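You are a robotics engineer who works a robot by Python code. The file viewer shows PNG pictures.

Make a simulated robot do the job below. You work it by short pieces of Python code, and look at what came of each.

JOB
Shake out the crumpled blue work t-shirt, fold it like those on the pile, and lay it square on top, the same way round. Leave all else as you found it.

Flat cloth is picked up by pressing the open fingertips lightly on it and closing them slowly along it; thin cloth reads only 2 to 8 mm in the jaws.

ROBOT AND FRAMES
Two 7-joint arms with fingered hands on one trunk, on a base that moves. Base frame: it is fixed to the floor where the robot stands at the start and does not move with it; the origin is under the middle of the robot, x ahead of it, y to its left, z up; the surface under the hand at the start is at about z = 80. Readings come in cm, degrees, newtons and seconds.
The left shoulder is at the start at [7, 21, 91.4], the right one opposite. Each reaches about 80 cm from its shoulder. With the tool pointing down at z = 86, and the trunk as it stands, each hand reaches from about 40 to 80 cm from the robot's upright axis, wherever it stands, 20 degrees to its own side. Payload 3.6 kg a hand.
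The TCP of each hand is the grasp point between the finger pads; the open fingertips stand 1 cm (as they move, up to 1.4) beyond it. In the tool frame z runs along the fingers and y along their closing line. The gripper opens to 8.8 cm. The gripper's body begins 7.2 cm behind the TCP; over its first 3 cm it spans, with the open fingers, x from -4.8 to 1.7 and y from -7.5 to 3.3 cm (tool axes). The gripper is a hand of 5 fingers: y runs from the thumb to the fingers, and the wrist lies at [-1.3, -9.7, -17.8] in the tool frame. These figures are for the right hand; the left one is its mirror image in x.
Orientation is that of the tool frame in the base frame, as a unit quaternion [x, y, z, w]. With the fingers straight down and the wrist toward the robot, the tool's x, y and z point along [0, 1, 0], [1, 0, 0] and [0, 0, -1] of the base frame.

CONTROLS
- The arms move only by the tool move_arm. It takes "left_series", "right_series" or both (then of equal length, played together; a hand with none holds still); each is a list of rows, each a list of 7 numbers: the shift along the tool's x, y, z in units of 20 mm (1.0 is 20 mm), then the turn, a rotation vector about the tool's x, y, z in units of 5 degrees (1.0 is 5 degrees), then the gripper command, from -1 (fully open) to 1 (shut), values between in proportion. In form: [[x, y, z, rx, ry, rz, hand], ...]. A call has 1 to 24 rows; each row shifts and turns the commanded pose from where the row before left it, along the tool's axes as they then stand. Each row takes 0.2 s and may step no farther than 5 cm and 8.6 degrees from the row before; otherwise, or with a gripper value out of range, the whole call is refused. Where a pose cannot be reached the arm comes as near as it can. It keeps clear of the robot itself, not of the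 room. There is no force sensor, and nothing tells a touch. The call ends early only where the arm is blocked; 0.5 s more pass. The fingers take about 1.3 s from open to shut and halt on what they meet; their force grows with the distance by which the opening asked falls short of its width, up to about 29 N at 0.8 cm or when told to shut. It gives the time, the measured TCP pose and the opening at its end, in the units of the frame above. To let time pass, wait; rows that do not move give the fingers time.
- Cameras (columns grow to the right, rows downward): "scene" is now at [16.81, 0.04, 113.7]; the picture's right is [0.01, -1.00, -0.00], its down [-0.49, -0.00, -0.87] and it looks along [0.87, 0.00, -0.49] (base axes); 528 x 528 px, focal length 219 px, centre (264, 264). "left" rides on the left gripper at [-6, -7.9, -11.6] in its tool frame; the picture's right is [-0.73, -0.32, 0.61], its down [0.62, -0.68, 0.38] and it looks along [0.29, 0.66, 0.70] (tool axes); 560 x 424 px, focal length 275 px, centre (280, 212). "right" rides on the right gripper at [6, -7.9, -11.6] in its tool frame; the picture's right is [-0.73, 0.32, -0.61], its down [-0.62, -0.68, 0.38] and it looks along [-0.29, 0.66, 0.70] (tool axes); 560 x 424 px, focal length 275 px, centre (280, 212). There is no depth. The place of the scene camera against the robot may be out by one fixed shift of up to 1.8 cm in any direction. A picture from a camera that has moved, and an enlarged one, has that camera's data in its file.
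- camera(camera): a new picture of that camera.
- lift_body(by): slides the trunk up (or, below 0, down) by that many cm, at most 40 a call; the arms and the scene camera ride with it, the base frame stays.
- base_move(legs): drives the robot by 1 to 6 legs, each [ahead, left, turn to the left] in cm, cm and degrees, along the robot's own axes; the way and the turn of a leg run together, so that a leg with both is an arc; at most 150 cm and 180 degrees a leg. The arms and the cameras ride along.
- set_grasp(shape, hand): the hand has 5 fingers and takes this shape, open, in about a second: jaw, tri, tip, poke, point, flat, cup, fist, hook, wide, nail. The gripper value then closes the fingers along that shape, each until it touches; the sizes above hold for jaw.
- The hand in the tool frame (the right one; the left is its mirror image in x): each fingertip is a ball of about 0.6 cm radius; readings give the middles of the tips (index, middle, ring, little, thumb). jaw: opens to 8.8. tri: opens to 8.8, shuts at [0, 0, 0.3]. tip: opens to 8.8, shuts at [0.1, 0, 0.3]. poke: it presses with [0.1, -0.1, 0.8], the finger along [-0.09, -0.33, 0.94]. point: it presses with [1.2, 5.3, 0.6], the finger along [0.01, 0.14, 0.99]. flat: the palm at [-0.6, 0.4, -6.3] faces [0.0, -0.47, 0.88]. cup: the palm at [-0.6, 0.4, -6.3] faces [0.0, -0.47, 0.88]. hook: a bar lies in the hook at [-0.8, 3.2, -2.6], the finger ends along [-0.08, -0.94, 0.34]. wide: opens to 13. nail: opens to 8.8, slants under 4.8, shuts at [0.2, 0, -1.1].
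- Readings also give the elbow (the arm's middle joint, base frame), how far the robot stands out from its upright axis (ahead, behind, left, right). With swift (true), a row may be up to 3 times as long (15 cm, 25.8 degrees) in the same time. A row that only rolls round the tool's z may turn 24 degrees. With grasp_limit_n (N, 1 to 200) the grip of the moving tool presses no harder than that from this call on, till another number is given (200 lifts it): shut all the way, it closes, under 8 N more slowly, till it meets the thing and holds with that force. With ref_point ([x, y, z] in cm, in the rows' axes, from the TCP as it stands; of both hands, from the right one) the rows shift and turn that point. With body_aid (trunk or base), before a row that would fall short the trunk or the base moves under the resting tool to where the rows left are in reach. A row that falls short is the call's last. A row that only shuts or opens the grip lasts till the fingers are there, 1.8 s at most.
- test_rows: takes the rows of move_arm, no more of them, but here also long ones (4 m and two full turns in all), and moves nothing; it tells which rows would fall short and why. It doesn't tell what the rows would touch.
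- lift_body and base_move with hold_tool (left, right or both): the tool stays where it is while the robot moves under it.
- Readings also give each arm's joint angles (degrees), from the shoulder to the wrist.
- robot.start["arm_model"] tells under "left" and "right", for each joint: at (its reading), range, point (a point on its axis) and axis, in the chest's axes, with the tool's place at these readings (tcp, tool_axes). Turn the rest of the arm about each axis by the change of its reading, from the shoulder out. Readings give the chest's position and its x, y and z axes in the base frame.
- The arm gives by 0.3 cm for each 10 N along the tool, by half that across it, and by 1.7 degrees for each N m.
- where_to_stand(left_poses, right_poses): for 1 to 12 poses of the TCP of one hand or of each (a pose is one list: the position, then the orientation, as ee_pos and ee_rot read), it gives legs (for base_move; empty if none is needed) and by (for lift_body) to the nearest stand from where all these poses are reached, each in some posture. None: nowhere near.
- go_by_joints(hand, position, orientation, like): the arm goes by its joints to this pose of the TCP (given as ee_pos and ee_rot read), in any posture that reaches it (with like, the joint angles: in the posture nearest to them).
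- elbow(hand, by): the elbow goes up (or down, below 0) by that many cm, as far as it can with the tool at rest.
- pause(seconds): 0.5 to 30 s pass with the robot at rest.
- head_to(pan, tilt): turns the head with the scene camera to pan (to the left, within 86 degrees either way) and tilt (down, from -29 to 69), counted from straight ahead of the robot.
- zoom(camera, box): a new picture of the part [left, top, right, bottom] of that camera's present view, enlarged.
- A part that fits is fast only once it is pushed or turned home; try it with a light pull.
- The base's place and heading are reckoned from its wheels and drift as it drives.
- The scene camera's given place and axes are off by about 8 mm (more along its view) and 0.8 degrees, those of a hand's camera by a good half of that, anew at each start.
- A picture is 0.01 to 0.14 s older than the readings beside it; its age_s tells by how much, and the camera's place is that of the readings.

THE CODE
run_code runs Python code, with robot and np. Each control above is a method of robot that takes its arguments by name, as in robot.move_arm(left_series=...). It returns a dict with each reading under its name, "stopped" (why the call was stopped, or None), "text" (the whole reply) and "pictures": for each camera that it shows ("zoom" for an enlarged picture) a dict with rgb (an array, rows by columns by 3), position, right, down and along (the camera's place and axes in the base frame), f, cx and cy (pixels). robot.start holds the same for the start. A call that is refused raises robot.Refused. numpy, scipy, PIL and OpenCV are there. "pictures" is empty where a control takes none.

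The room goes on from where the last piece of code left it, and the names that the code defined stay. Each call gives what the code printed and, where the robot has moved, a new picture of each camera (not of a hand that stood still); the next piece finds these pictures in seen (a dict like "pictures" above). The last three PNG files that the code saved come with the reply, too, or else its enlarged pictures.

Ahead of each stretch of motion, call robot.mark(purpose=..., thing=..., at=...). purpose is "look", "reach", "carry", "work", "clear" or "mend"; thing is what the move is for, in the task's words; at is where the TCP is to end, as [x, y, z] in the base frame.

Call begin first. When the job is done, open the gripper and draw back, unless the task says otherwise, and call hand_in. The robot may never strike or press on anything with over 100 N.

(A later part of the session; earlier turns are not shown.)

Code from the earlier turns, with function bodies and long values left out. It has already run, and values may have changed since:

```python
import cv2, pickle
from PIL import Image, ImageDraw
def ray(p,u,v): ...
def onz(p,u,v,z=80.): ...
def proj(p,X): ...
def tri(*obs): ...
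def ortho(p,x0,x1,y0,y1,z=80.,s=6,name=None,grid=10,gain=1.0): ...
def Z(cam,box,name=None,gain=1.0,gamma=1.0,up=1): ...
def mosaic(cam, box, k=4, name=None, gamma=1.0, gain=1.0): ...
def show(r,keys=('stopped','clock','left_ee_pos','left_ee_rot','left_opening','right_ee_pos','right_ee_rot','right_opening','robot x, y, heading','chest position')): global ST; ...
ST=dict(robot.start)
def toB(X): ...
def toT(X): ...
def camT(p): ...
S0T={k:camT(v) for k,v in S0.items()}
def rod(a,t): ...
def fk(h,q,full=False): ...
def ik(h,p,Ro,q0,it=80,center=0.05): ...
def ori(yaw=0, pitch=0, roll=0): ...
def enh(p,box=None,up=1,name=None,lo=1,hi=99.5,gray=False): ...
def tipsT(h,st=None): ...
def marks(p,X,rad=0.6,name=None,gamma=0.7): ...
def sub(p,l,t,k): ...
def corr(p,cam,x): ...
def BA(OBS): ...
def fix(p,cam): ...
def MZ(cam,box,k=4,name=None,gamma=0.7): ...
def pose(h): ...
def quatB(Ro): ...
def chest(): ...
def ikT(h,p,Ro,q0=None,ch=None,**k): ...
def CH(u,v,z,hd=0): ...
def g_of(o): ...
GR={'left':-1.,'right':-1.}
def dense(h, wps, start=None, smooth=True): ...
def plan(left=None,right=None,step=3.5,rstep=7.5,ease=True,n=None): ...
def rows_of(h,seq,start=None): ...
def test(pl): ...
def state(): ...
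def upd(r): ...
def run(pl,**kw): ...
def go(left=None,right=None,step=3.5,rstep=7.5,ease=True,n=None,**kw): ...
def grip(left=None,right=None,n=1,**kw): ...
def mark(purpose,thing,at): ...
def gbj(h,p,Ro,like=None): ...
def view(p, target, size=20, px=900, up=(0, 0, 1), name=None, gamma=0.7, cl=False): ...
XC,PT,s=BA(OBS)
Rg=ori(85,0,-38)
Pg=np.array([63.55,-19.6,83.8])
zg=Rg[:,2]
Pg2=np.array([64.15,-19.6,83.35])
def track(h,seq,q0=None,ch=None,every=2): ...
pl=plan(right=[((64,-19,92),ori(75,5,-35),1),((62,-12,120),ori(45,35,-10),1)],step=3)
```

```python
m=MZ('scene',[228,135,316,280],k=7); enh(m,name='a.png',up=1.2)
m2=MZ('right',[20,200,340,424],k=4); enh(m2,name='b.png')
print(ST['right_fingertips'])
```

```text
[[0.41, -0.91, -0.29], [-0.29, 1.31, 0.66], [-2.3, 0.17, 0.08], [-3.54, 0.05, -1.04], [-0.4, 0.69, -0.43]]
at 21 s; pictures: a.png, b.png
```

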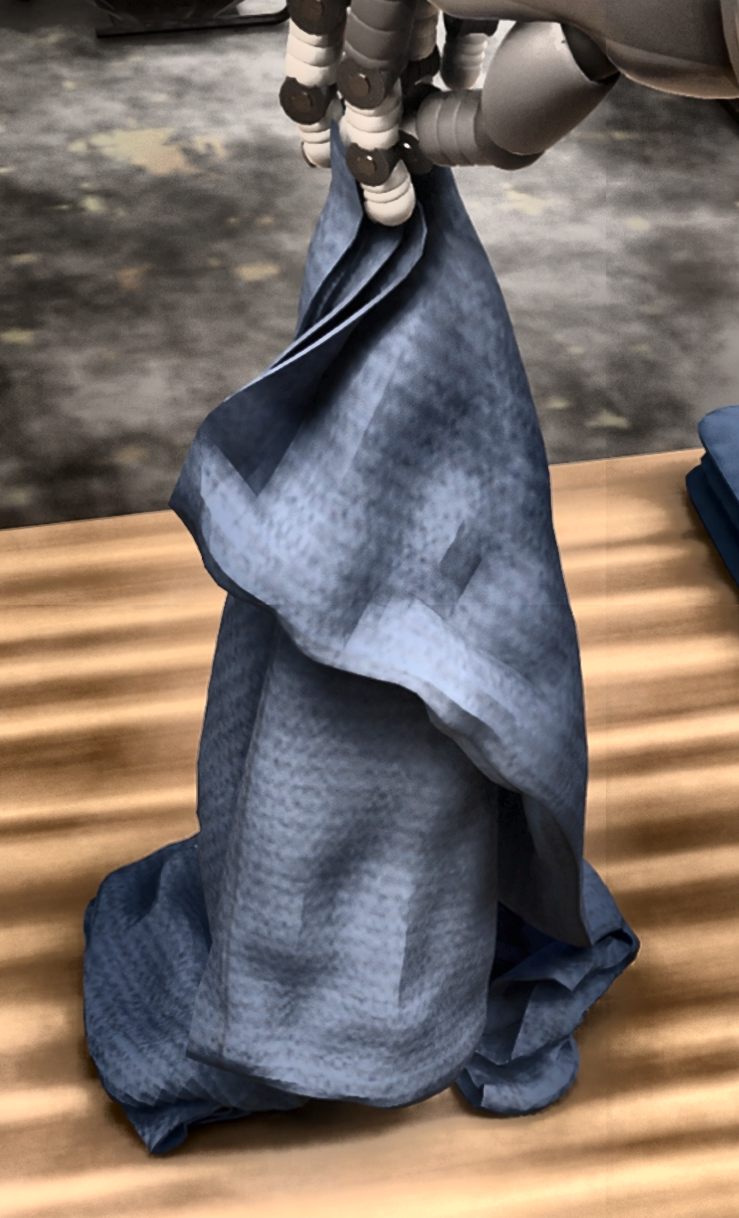

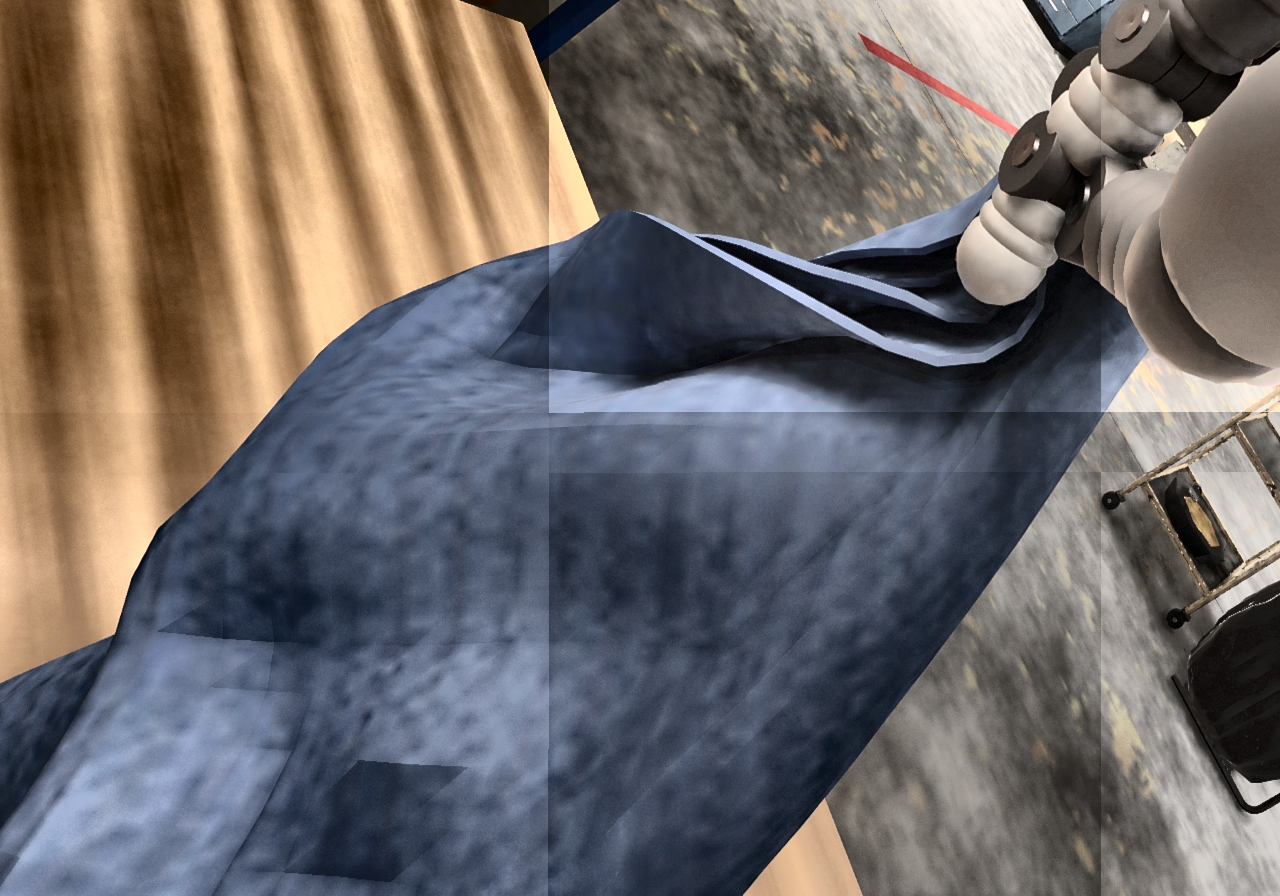

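```python
pl=plan(right=[((60,-12,147),ori(45,55,-5),1)],step=3.5)
test(pl)
mark('work','blue t-shirt: lift it to hang',(60,-12,147))
run(pl)
mark('reach','free hem corner of the blue t-shirt',(48,10,112))
gbj('left',(48,10,112),ori(-45,50),like=[40,35,-60,120,20,-40,40])
upd(robot.head_to(pan=-12,tilt=35))
state()
m=MZ('scene',[190,70,340,350],k=4,name='a.png')
```

```text
test: 9 rows; every row is in reach
right fingertips at the last pose, as now bent (base frame): [[60.3, -0.9, 146.3], [61.8, 0.3, 147.7], [62.9, -1.8, 147.2], [63.4, -3.2, 148.0], [61.3, -0.7, 147.8]]
ik (array([ 36.78,  65.53, -42.9 , 134.53,  28.45, -19.62,  44.16]), np.float64(2.3898437090739062e-14), np.float64(2.42457538705964e-14))
left [ 48.02  10.02 111.93] z [ 0.54 -0.54 -0.64] y [ 0.46 -0.46  0.77] open 8.79 q [39, 66, -46, 134, 25, -19, 48] elbow [ 17.46  48.19 111.8 ]
right [ 59.89 -11.8  147.07] z [ 0.62  0.54 -0.57] y [0.35 0.46 0.82] open 0.02 q [101, 41, -51, 84, 91, -44, -1] elbow [ 30.48 -39.69 128.06]
chest [  0.36  -0.05 121.46] hd 0.0 t 27.8
at 28 s; pictures: scene, right, left, a.png
```

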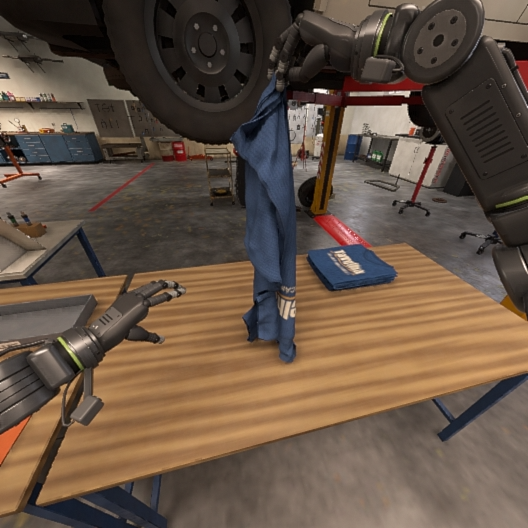

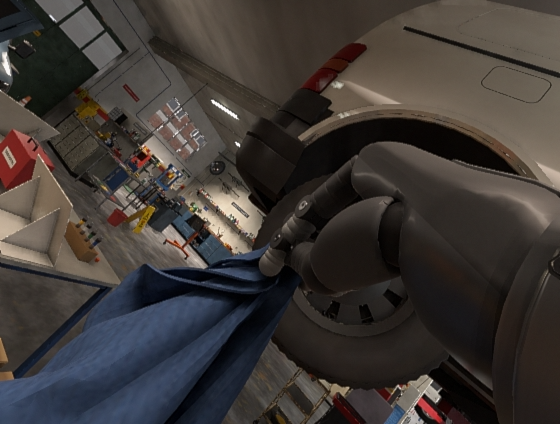

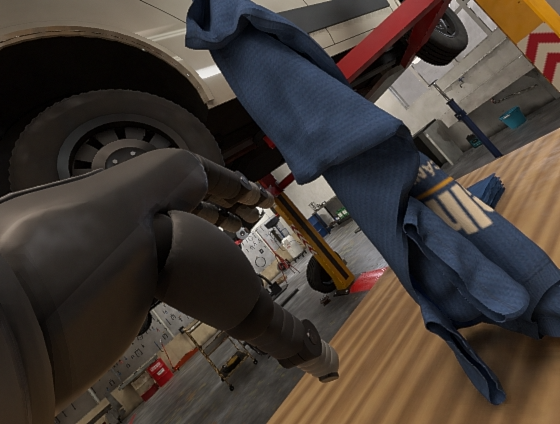

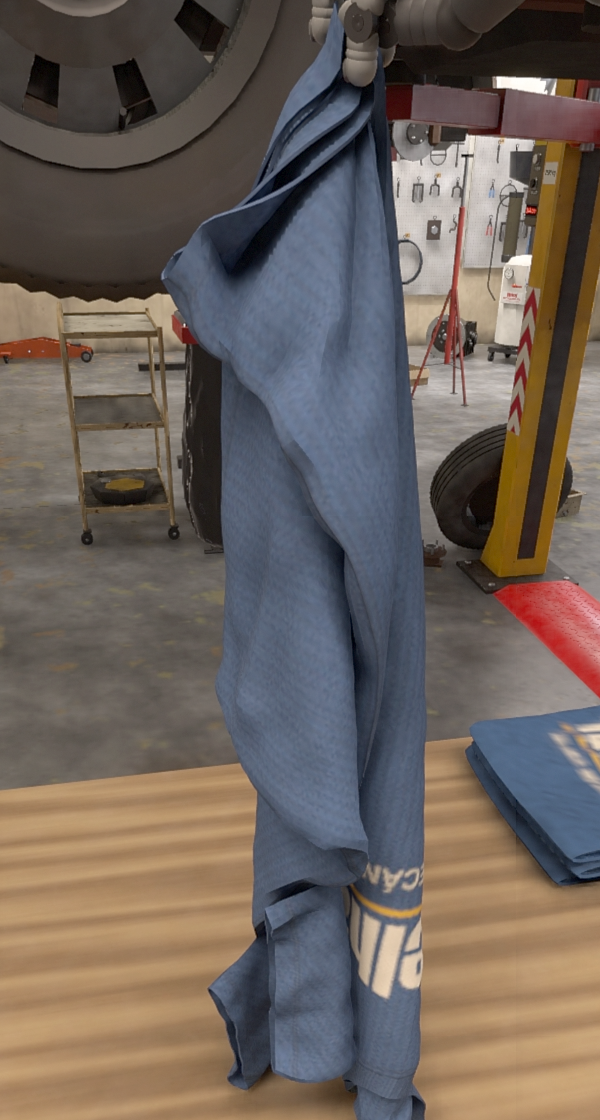

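```python
ms3=MZ('scene',[215,60,315,370],k=6)
im=enh(ms3); Image.fromarray(np.hstack([im[:930],im[930:]])).save('a.png')
ml3=MZ('left',[170,0,560,424],k=4)
vl3=view(ml3,(61,-11,108),62,px=1300,name='b.png',cl=True)
S3={k:fix(v,k) for k,v in seen.items()}
print('wheel bottom',tri((corr(S0T['scene'],'scene',XC),200,97),(S3['scene'],205,144)))
print('wheel hub',tri((S3['scene'],208,45),(S3['right'],360,268)),tri((S3['scene'],208,45),(S3['left'],130,170)))
```

```text
wheel bottom (array([135.09,   4.05, 131.12]), [1.24, 1.24])
wheel hub (array([142.37,  -3.11, 166.15]), [0.33, 0.33]) (array([134.3 ,  -2.59, 164.53]), [0.36, 0.36])
at 28 s; pictures: a.png, b.png
```

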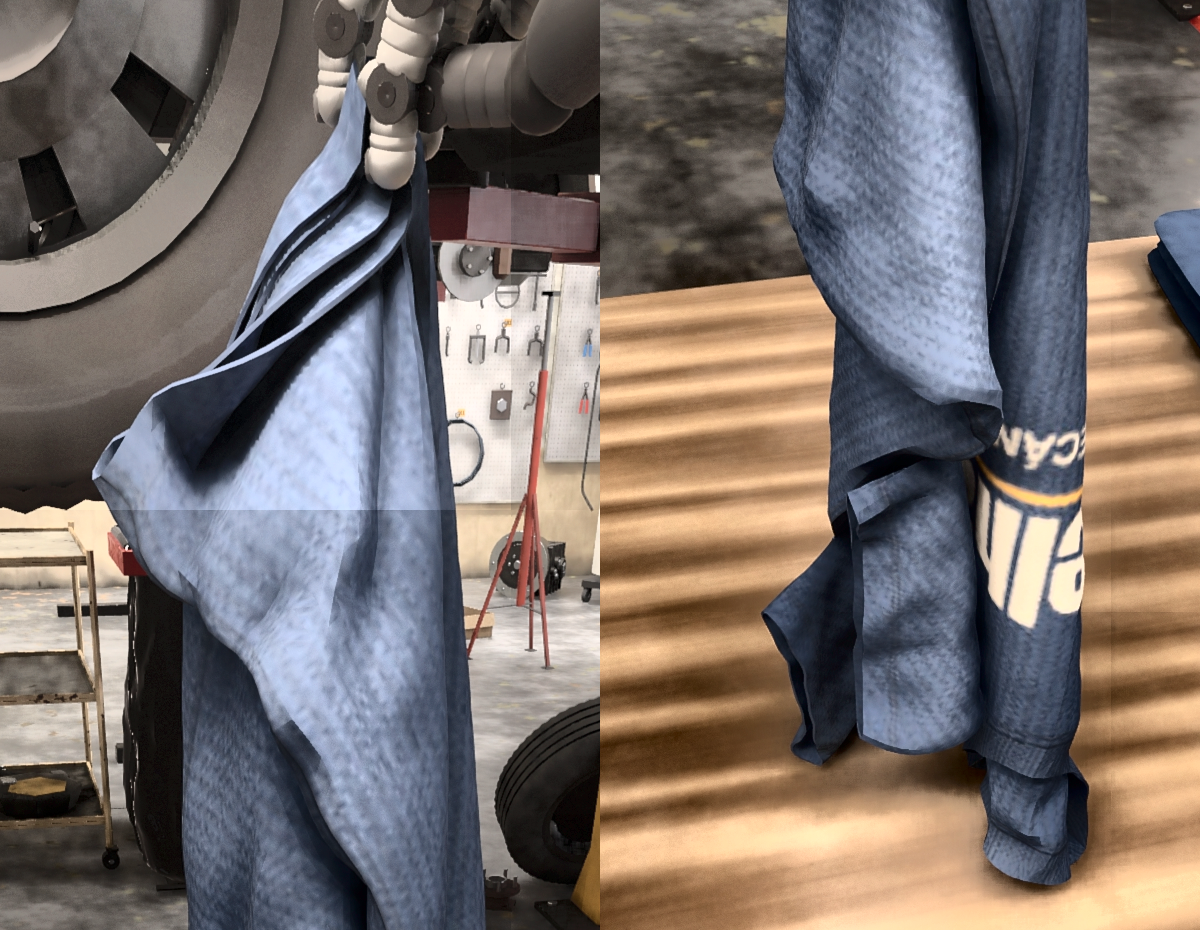

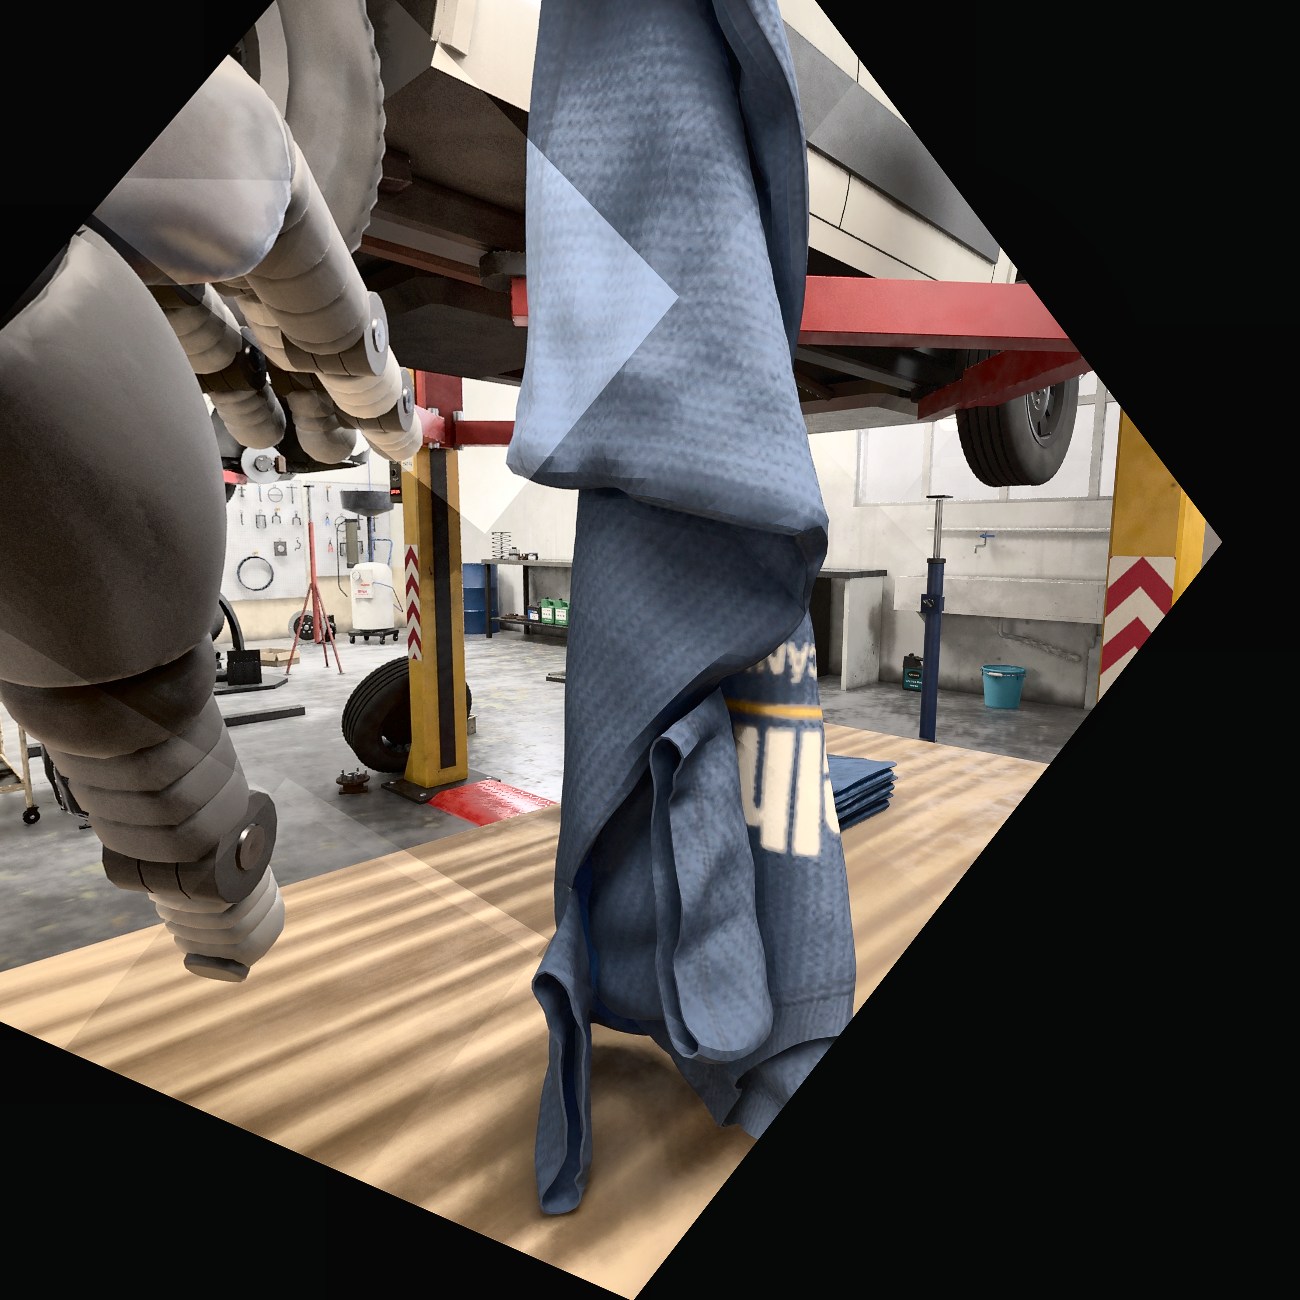

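```python
def s3(u,v): return (u-600,v+930) if u>=600 else (u,v)
for n,a,b in [('B',(776,152),(510,465)),('side fold',(1000,420),(826,545)),('slv1 top',(850,493),(653,745)),('slv1 bot',(860,740),(690,1052)),('slv2 top',(764,613),(535,982)),('slv2 bot',(808,765),(560,1213)),('armpit2',(845,530),(573,887)),('logo l',(1030,627),(815,855)),('slv1 bulge',(975,725),(768,1030))]:
    print(n,tri((ms3,*s3(*a)),(vl3,*b)))
print('A',tri((ms3,94,473),(S3['left'],187,45)),tri((ms3,94,473),(S3['right'],84,325)))
mr3=MZ('right',[0,220,320,424],k=4); enh(mr3,name='a.png')
enh(ml3,[0,0,900,600],name='b.png')
enh(ml3,[800,600,1560,1696],name='c.png')
```

```text
B (array([ 65.41,  -6.08, 116.75]), [0.24, 0.24])
side fold (array([ 51.82, -11.96, 112.89]), [0.22, 0.22])
slv1 top (array([ 57.4 ,  -7.54, 104.7 ]), [0.05, 0.05])
slv1 bot (array([54.84, -7.37, 91.84]), [0.13, 0.13])
slv2 top (array([61.09, -3.86, 94.01]), [0.09, 0.09])
slv2 bot (array([61.86, -5.72, 80.74]), [0.04, 0.04])
armpit2 (array([63.9 , -8.37, 96.04]), [0.08, 0.08])
logo l (array([ 53.97, -14.84,  98.68]), [0.01, 0.01])
slv1 bulge (array([ 55.44, -13.21,  90.14]), [0.22, 0.22])
A (array([ 61.82,  -4.18, 139.25]), [0.29, 0.29]) (array([ 59.76,  -4.84, 138.06]), [1.84, 1.84])
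at 28 s; pictures: a.png, b.png, c.png
```

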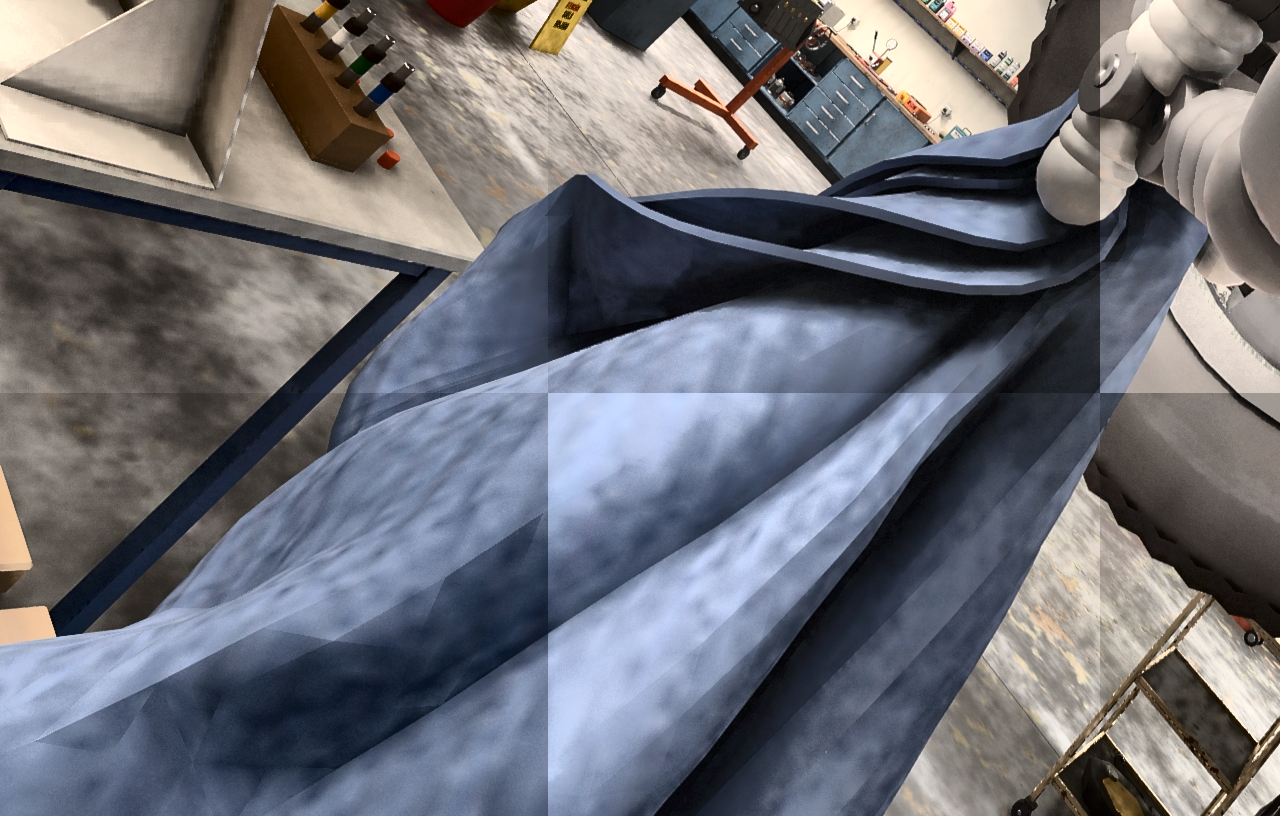

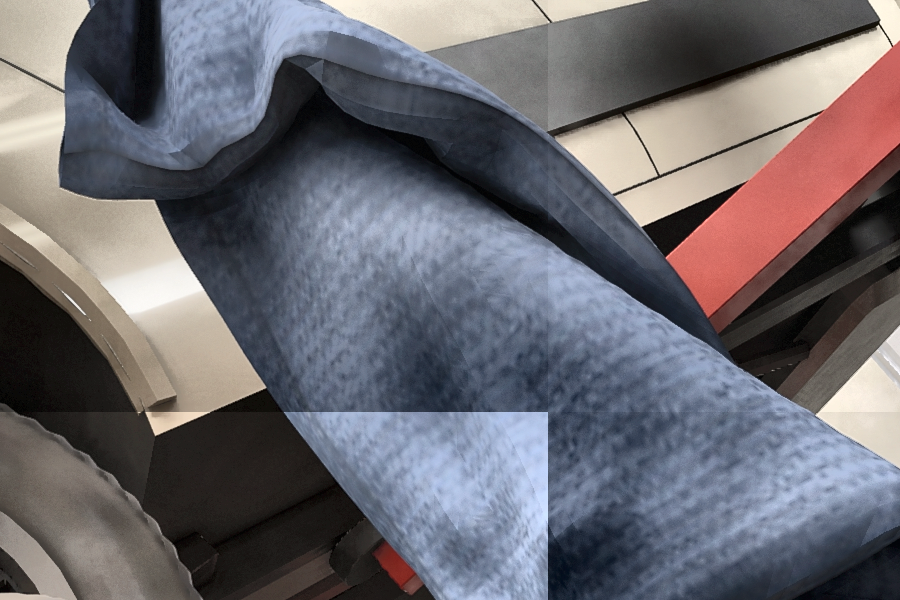

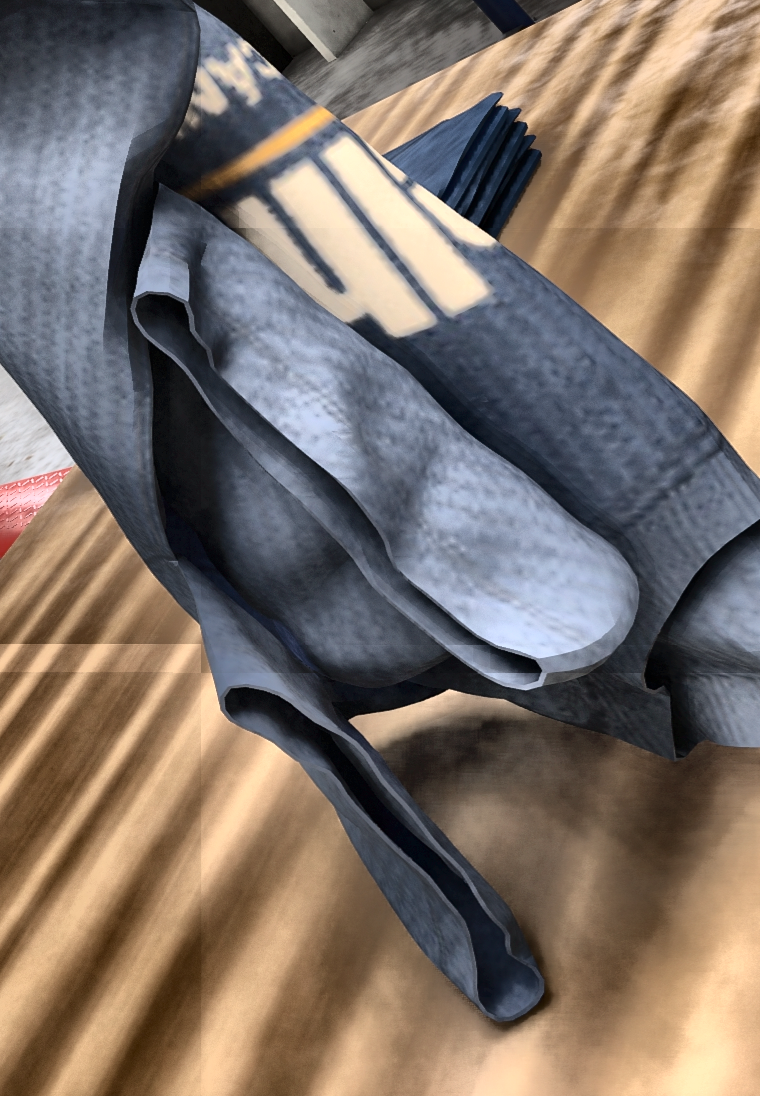

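```python
def axes(z,y):
    z=np.array(z,float);z/=np.linalg.norm(z);y=np.array(y,float);y-=z*(y@z);y/=np.linalg.norm(y)
    return np.array([np.cross(y,z),y,z]).T
RL=axes((0.1,-1,-0.5),(1,0,0)); PL=np.array([54.9,-9.6,93.0])
pl=plan(left=[(PL-6.5*RL[:,2],RL,g_of(4.5))],step=3)
track('left',pl['left']);test(pl)
```

```text
l 0 [ 48.   9. 111.] [ 39.  64. -46. 134.  26. -21.  49.] 0.0 0.0
l 2 [ 50.   7. 108.] [ 35.  55. -46. 129.  26. -27.  56.] 0.0 0.0
l 4 [ 51.   4. 105.] [ 33.  46. -45. 124.  26. -31.  62.] 0.0 0.0
l 6 [ 52.   1. 102.] [ 30.  38. -45. 117.  28. -34.  68.] 0.0 0.0
l 8 [53. -2. 98.] [ 29.  30. -45. 110.  30. -34.  73.] 0.0 0.0
l 10 [54. -4. 96.] [ 28.  25. -45. 103.  32. -34.  77.] 0.0 0.0
test: 11 rows; every row is in reach
left fingertips at the last pose, as now bent (base frame): [[58.9, 7.3, 96.5], [58.9, 7.8, 95.2], [58.7, 8.7, 94.1], [58.0, 10.6, 93.6], [49.3, 5.0, 95.7]]
at 28 s; pictures: scene
```

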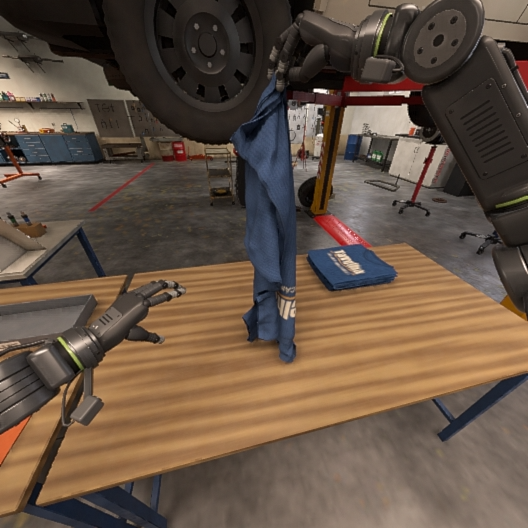

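```python
mark('reach','sleeve of the blue t-shirt',PL)
run(pl);state()
ml4=MZ('left',[200,60,560,424],k=4)
vl4=view(ml4,PL,24,px=1000,name='a.png',cl=True)
ms4=MZ('scene',[205,275,305,375],k=8,name='b.png')
print(tipsT('left'))
```

```text
left [54.38 -3.83 95.96] z [ 0.09 -0.89 -0.45] y [1.   0.08 0.04] open 4.49 q [28, 24, -44, 103, 32, -34, 77] elbow [22.35 32.03 96.98]
right [ 59.87 -11.98 147.02] z [ 0.62  0.54 -0.57] y [0.36 0.46 0.82] open 0.02 q [101, 41, -51, 84, 91, -44, -1] elbow [ 30.48 -39.69 128.06]
chest [  0.41  -0.05 121.44] hd 0.0 t 31.3
[[57.04 -4.17 96.44]
 [57.34 -3.39 95.16]
 [57.2  -2.54 94.  ]
 [57.37 -1.01 93.27]
 [51.42 -4.27 95.78]]
at 31 s; pictures: scene, left, a.png, b.png
```

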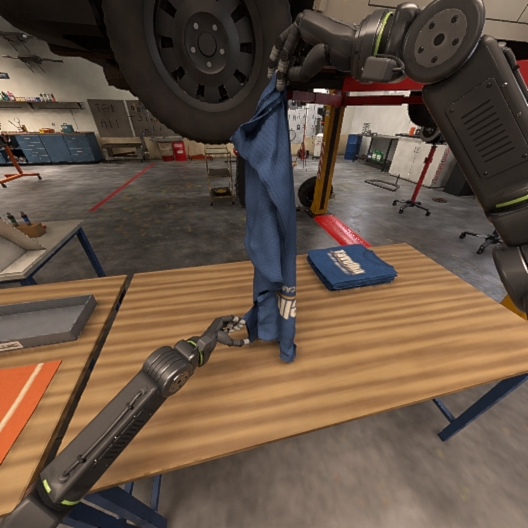

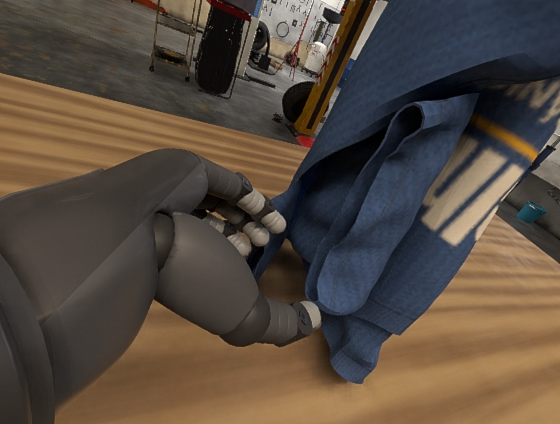

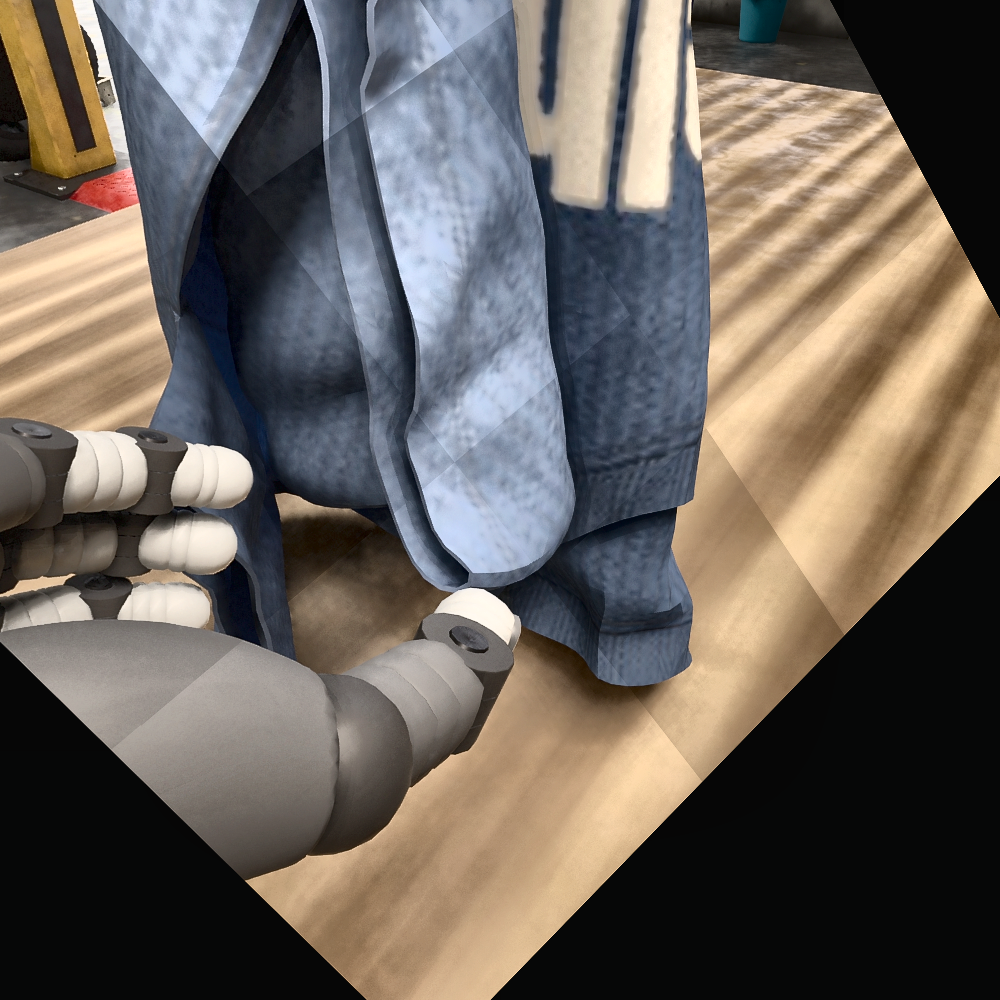

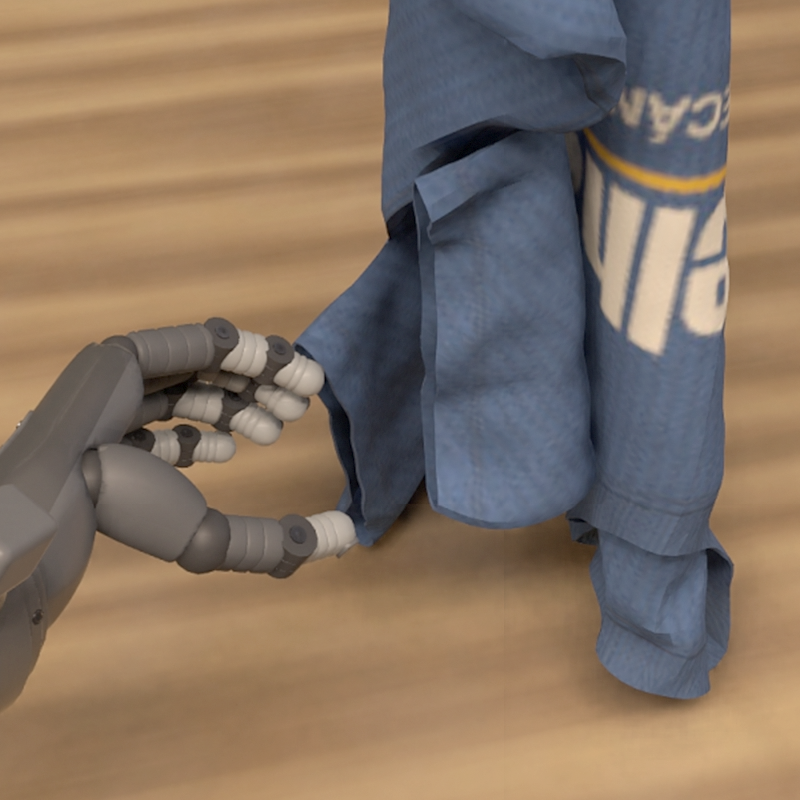

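```python
Xc,e=tri((vl4,468,578),(ms4,437,508),(vl3,697,1050));print(Xc,e)
print(tri((vl4,408,435),(ms4,437,420),(vl3,674,965)))
print(tri((vl4,455,465),(vl3,713,985)))
PL=np.array([54.6,-9.9,93.2])
mark('reach','sleeve of the blue t-shirt',PL)
pl=plan(left=[(PL,RL,None)],step=2.5)
pl['left']+=[(PL,RL,g) for g in(0.35,0.7,1,1)]
run(pl);state();print(ST['left_fingertips'])
ml4=MZ('left',[200,60,560,424],k=3)
vl4=view(ml4,PL,20,px=800,name='a.png',cl=True)
```

```text
[54.66 -7.78 91.89] [0.13, 0.13, 0.21]
(array([56.16, -7.97, 95.03]), [0.23, 0.38, 0.24])
(array([ 56.42, -10.17,  93.1 ]), [0.23, 0.23])
left [54.7  -9.72 93.21] z [ 0.09 -0.89 -0.45] y [1.   0.08 0.04] open 0.0 q [27, 13, -46, 94, 23, -32, 76] elbow [22.54 26.22 95.29]
right [ 59.86 -12.02 147.02] z [ 0.62  0.54 -0.57] y [0.36 0.46 0.82] open 0.02 q [101, 41, -51, 84, 91, -44, -1] elbow [ 30.48 -39.69 128.06]
chest [  0.41  -0.08 121.44] hd 0.0 t 35.4
[[-0.67, -0.15, 0.29], [0.97, -0.08, 0.23], [2.29, -0.23, 0.11], [3.63, 0.03, -1.02], [0.13, -0.5, 0.25]]
at 37 s; pictures: scene, left, a.png
```

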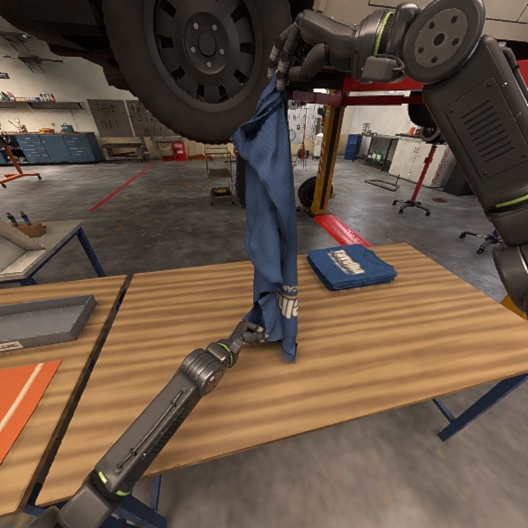

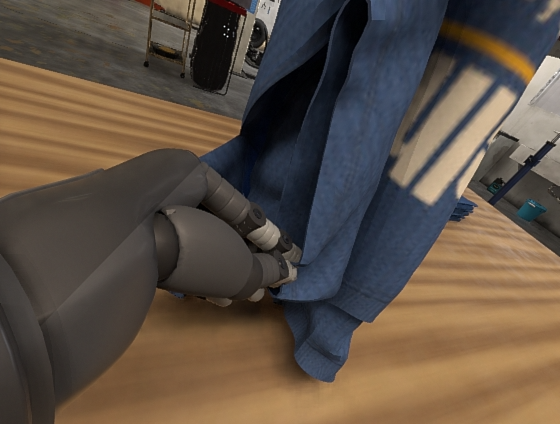

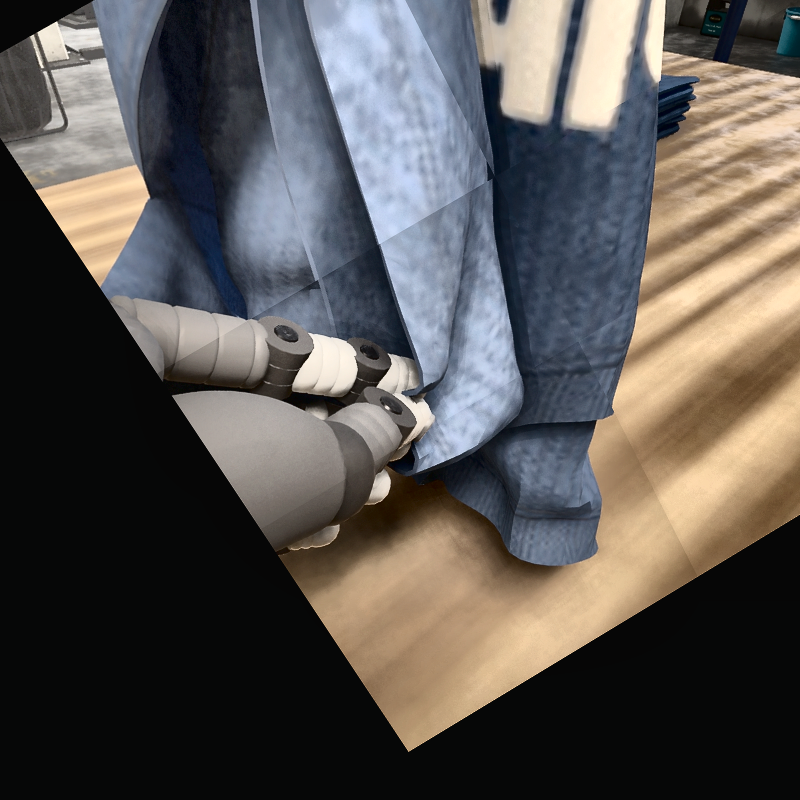

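```python
pl=plan(left=[((54,-2,99),axes((0.2,-0.8,-0.6),(1,0,0)),1),((55,15,120),ori(-35,30,0),1),((55,24,148),ori(-25,50),1)],
        right=[((59,-13,147),None,1),((57,-19,145),None,1),((55,-24,140),ori(45,55,-5),1)],step=4)
track('left',pl['left'],every=3);test(pl)
print(np.round([np.linalg.norm(a[0]-b[0]) for a,b in zip(pl['left'],pl['right'])]))
```

```text
l 0 [55. -8. 94.] [ 27.  16. -45.  99.  23. -37.  78.] 0.0 0.0
l 3 [ 54.   1. 102.] [ 32.  29. -41. 116.  26. -53.  74.] 0.0 0.0
l 6 [ 54.   8. 109.] [ 45.  44. -41. 121.  43. -54.  56.] 0.0 0.0
l 9 [ 55.  13. 117.] [ 60.  54. -41. 120.  61. -56.  31.] 0.0 0.0
l 12 [ 55.  18. 127.] [ 70.  57. -36. 116.  71. -59.  21.] 0.0 0.0
l 15 [ 55.  22. 138.] [ 83.  55. -32. 107.  73. -65.  19.] 0.0 0.0
l 18 [ 55.  24. 148.] [ 96.  49. -32.  95.  72. -69.  16.] 0.0 0.0
test: 19 rows; every row is in reach
left fingertips at the last pose, as now bent (base frame): [[49.3, 33.0, 147.8], [49.6, 34.4, 147.7], [49.7, 35.8, 147.7], [49.3, 37.3, 148.6], [49.2, 33.7, 147.7]]
right fingertips at the last pose, as now bent (base frame): [[57.7, -13.6, 139.3], [59.3, -12.3, 140.7], [60.3, -14.5, 140.1], [60.9, -15.9, 140.9], [58.7, -13.4, 140.8]]
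[53. 51. 49. 48. 46. 45. 44. 44. 43. 43. 42. 42. 42. 43. 43. 44. 46. 48.
 49.]
at 37 s; pictures: scene
```

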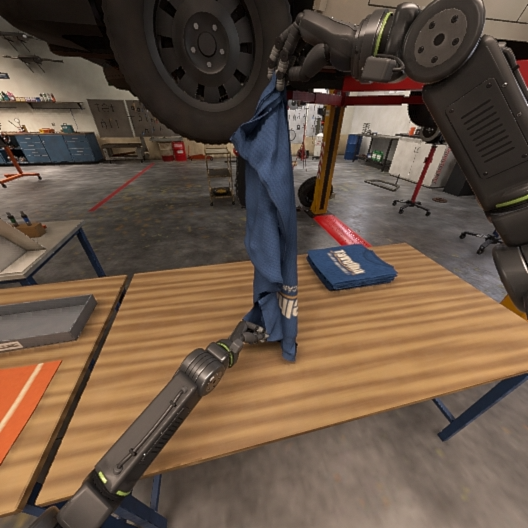

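```python
mark('work','blue t-shirt: spread it between the hands',(55,24,148))
run(pl);state()
ms5=MZ('scene',[60,30,380,390],k=3,name='a.png')
```

```text
left off by [-0.52 -0.23  0.08]
left [ 54.48  23.77 148.08] z [ 0.7  -0.32 -0.64] y [ 0.58 -0.27  0.77] open 0.0 q [95, 49, -31, 95, 71, -69, 16] elbow [ 27.85  43.02 126.05]
right [ 54.98 -23.86 139.86] z [ 0.61  0.55 -0.57] y [0.35 0.46 0.82] open 0.02 q [84, 64, -40, 97, 110, -43, -17] elbow [ 22.4  -47.82 122.09]
chest [  0.29  -0.02 121.34] hd 0.0 t 42.2
at 44 s; pictures: scene, right, left, a.png
```

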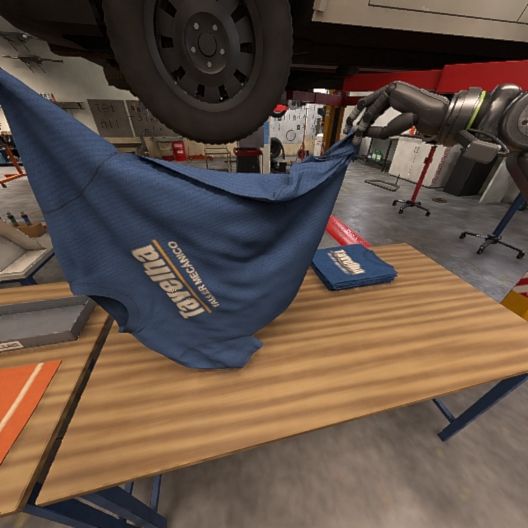

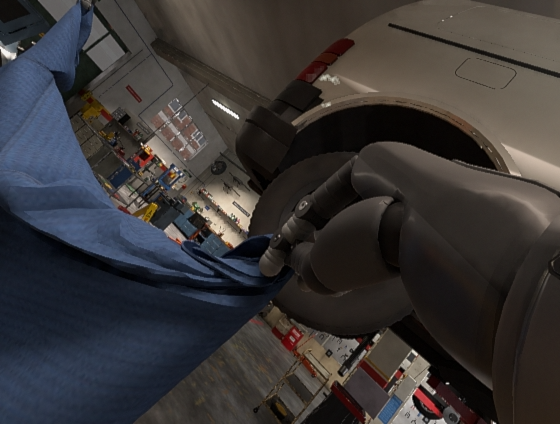

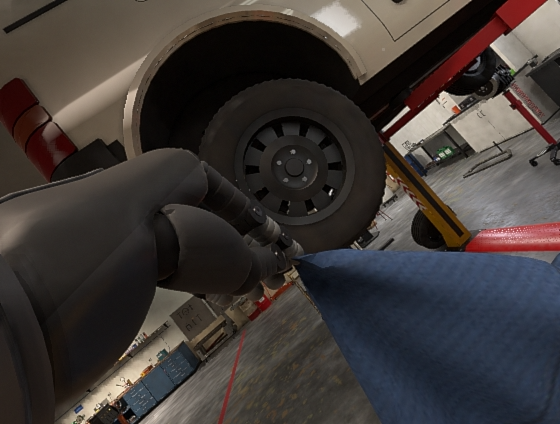

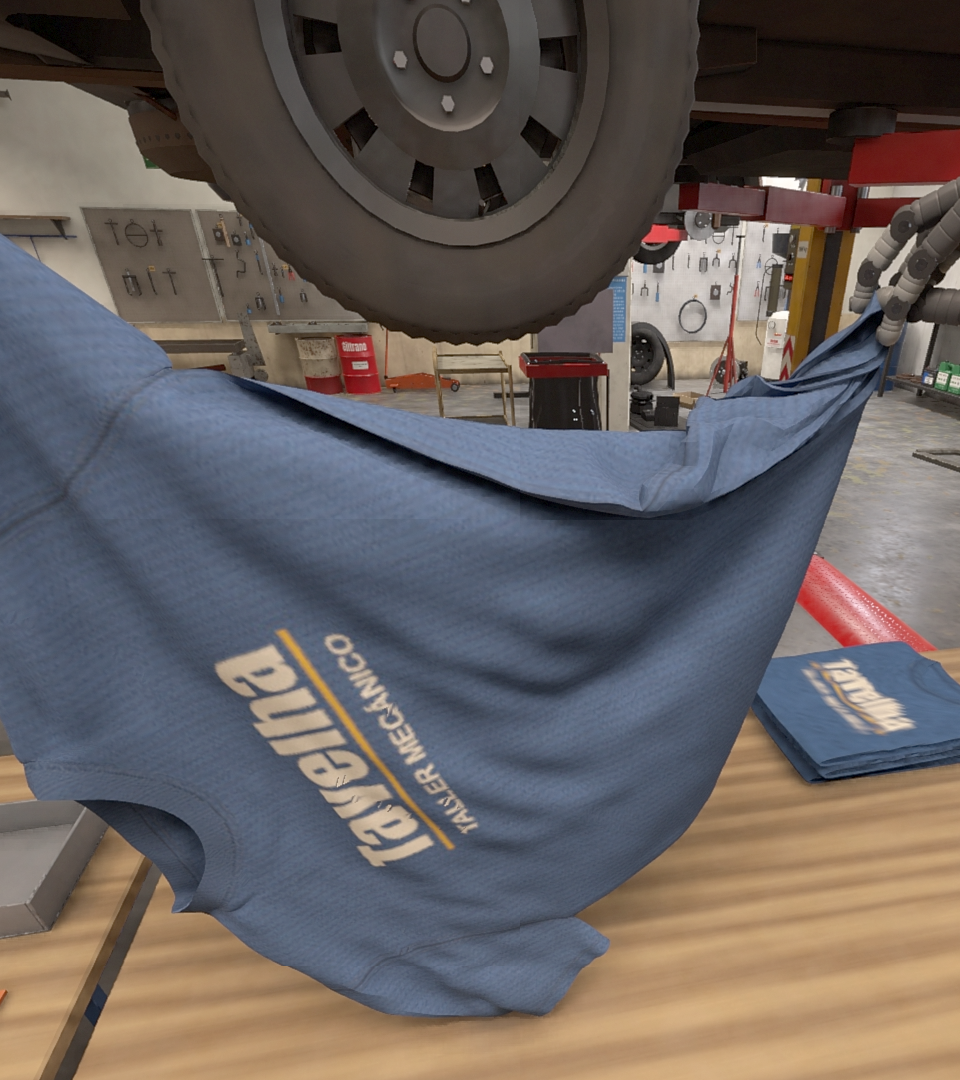

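```python
def planeview(p,origin,ea,eb,a0,a1,b0,b1,s=10,name=None,grid=10,gamma=0.7):
    W=int((a1-a0)*s);H=int((b1-b0)*s)
    A,B=np.meshgrid(a1-(np.arange(W)+.5)/s,b1-(np.arange(H)+.5)/s)
    P=np.array(origin,float)+A[...,None]*np.array(ea)+B[...,None]*np.array(eb)
    uv=proj(p,P).astype(np.float32)
    im=cv2.remap(np.ascontiguousarray(p['rgb']),uv[...,0]-.5,uv[...,1]-.5,cv2.INTER_CUBIC)
    I=Image.fromarray((255*(im/255.)**gamma).astype(np.uint8));D=ImageDraw.Draw(I,'RGBA')
    for b in range(int(np.ceil(b0/grid))*grid,int(b1)+1,grid):
        r=(b1-b)*s;D.line([(0,r),(W,r)],fill=(255,255,255,60));D.text((2,r+1),str(b),fill=(255,255,0,255))
    for a in range(int(np.ceil(a0/grid))*grid,int(a1)+1,grid):
        c=(a1-a)*s;D.line([(c,0),(c,H)],fill=(255,255,255,60));D.text((c+2,2),str(a),fill=(255,255,0,255))
    if name:I.save(name)
    return I
ms5=MZ('scene',[0,40,380,390],k=3)
planeview(ms5,(55,0,0),(0,1,0),(0,0,1),-35,35,80,155,s=13,name='a.png')
ms5b=MZ('scene',[230,110,370,230],k=6); enh(ms5b,name='b.png',up=1.3)
```

```text
at 45 s; pictures: a.png, b.png
```

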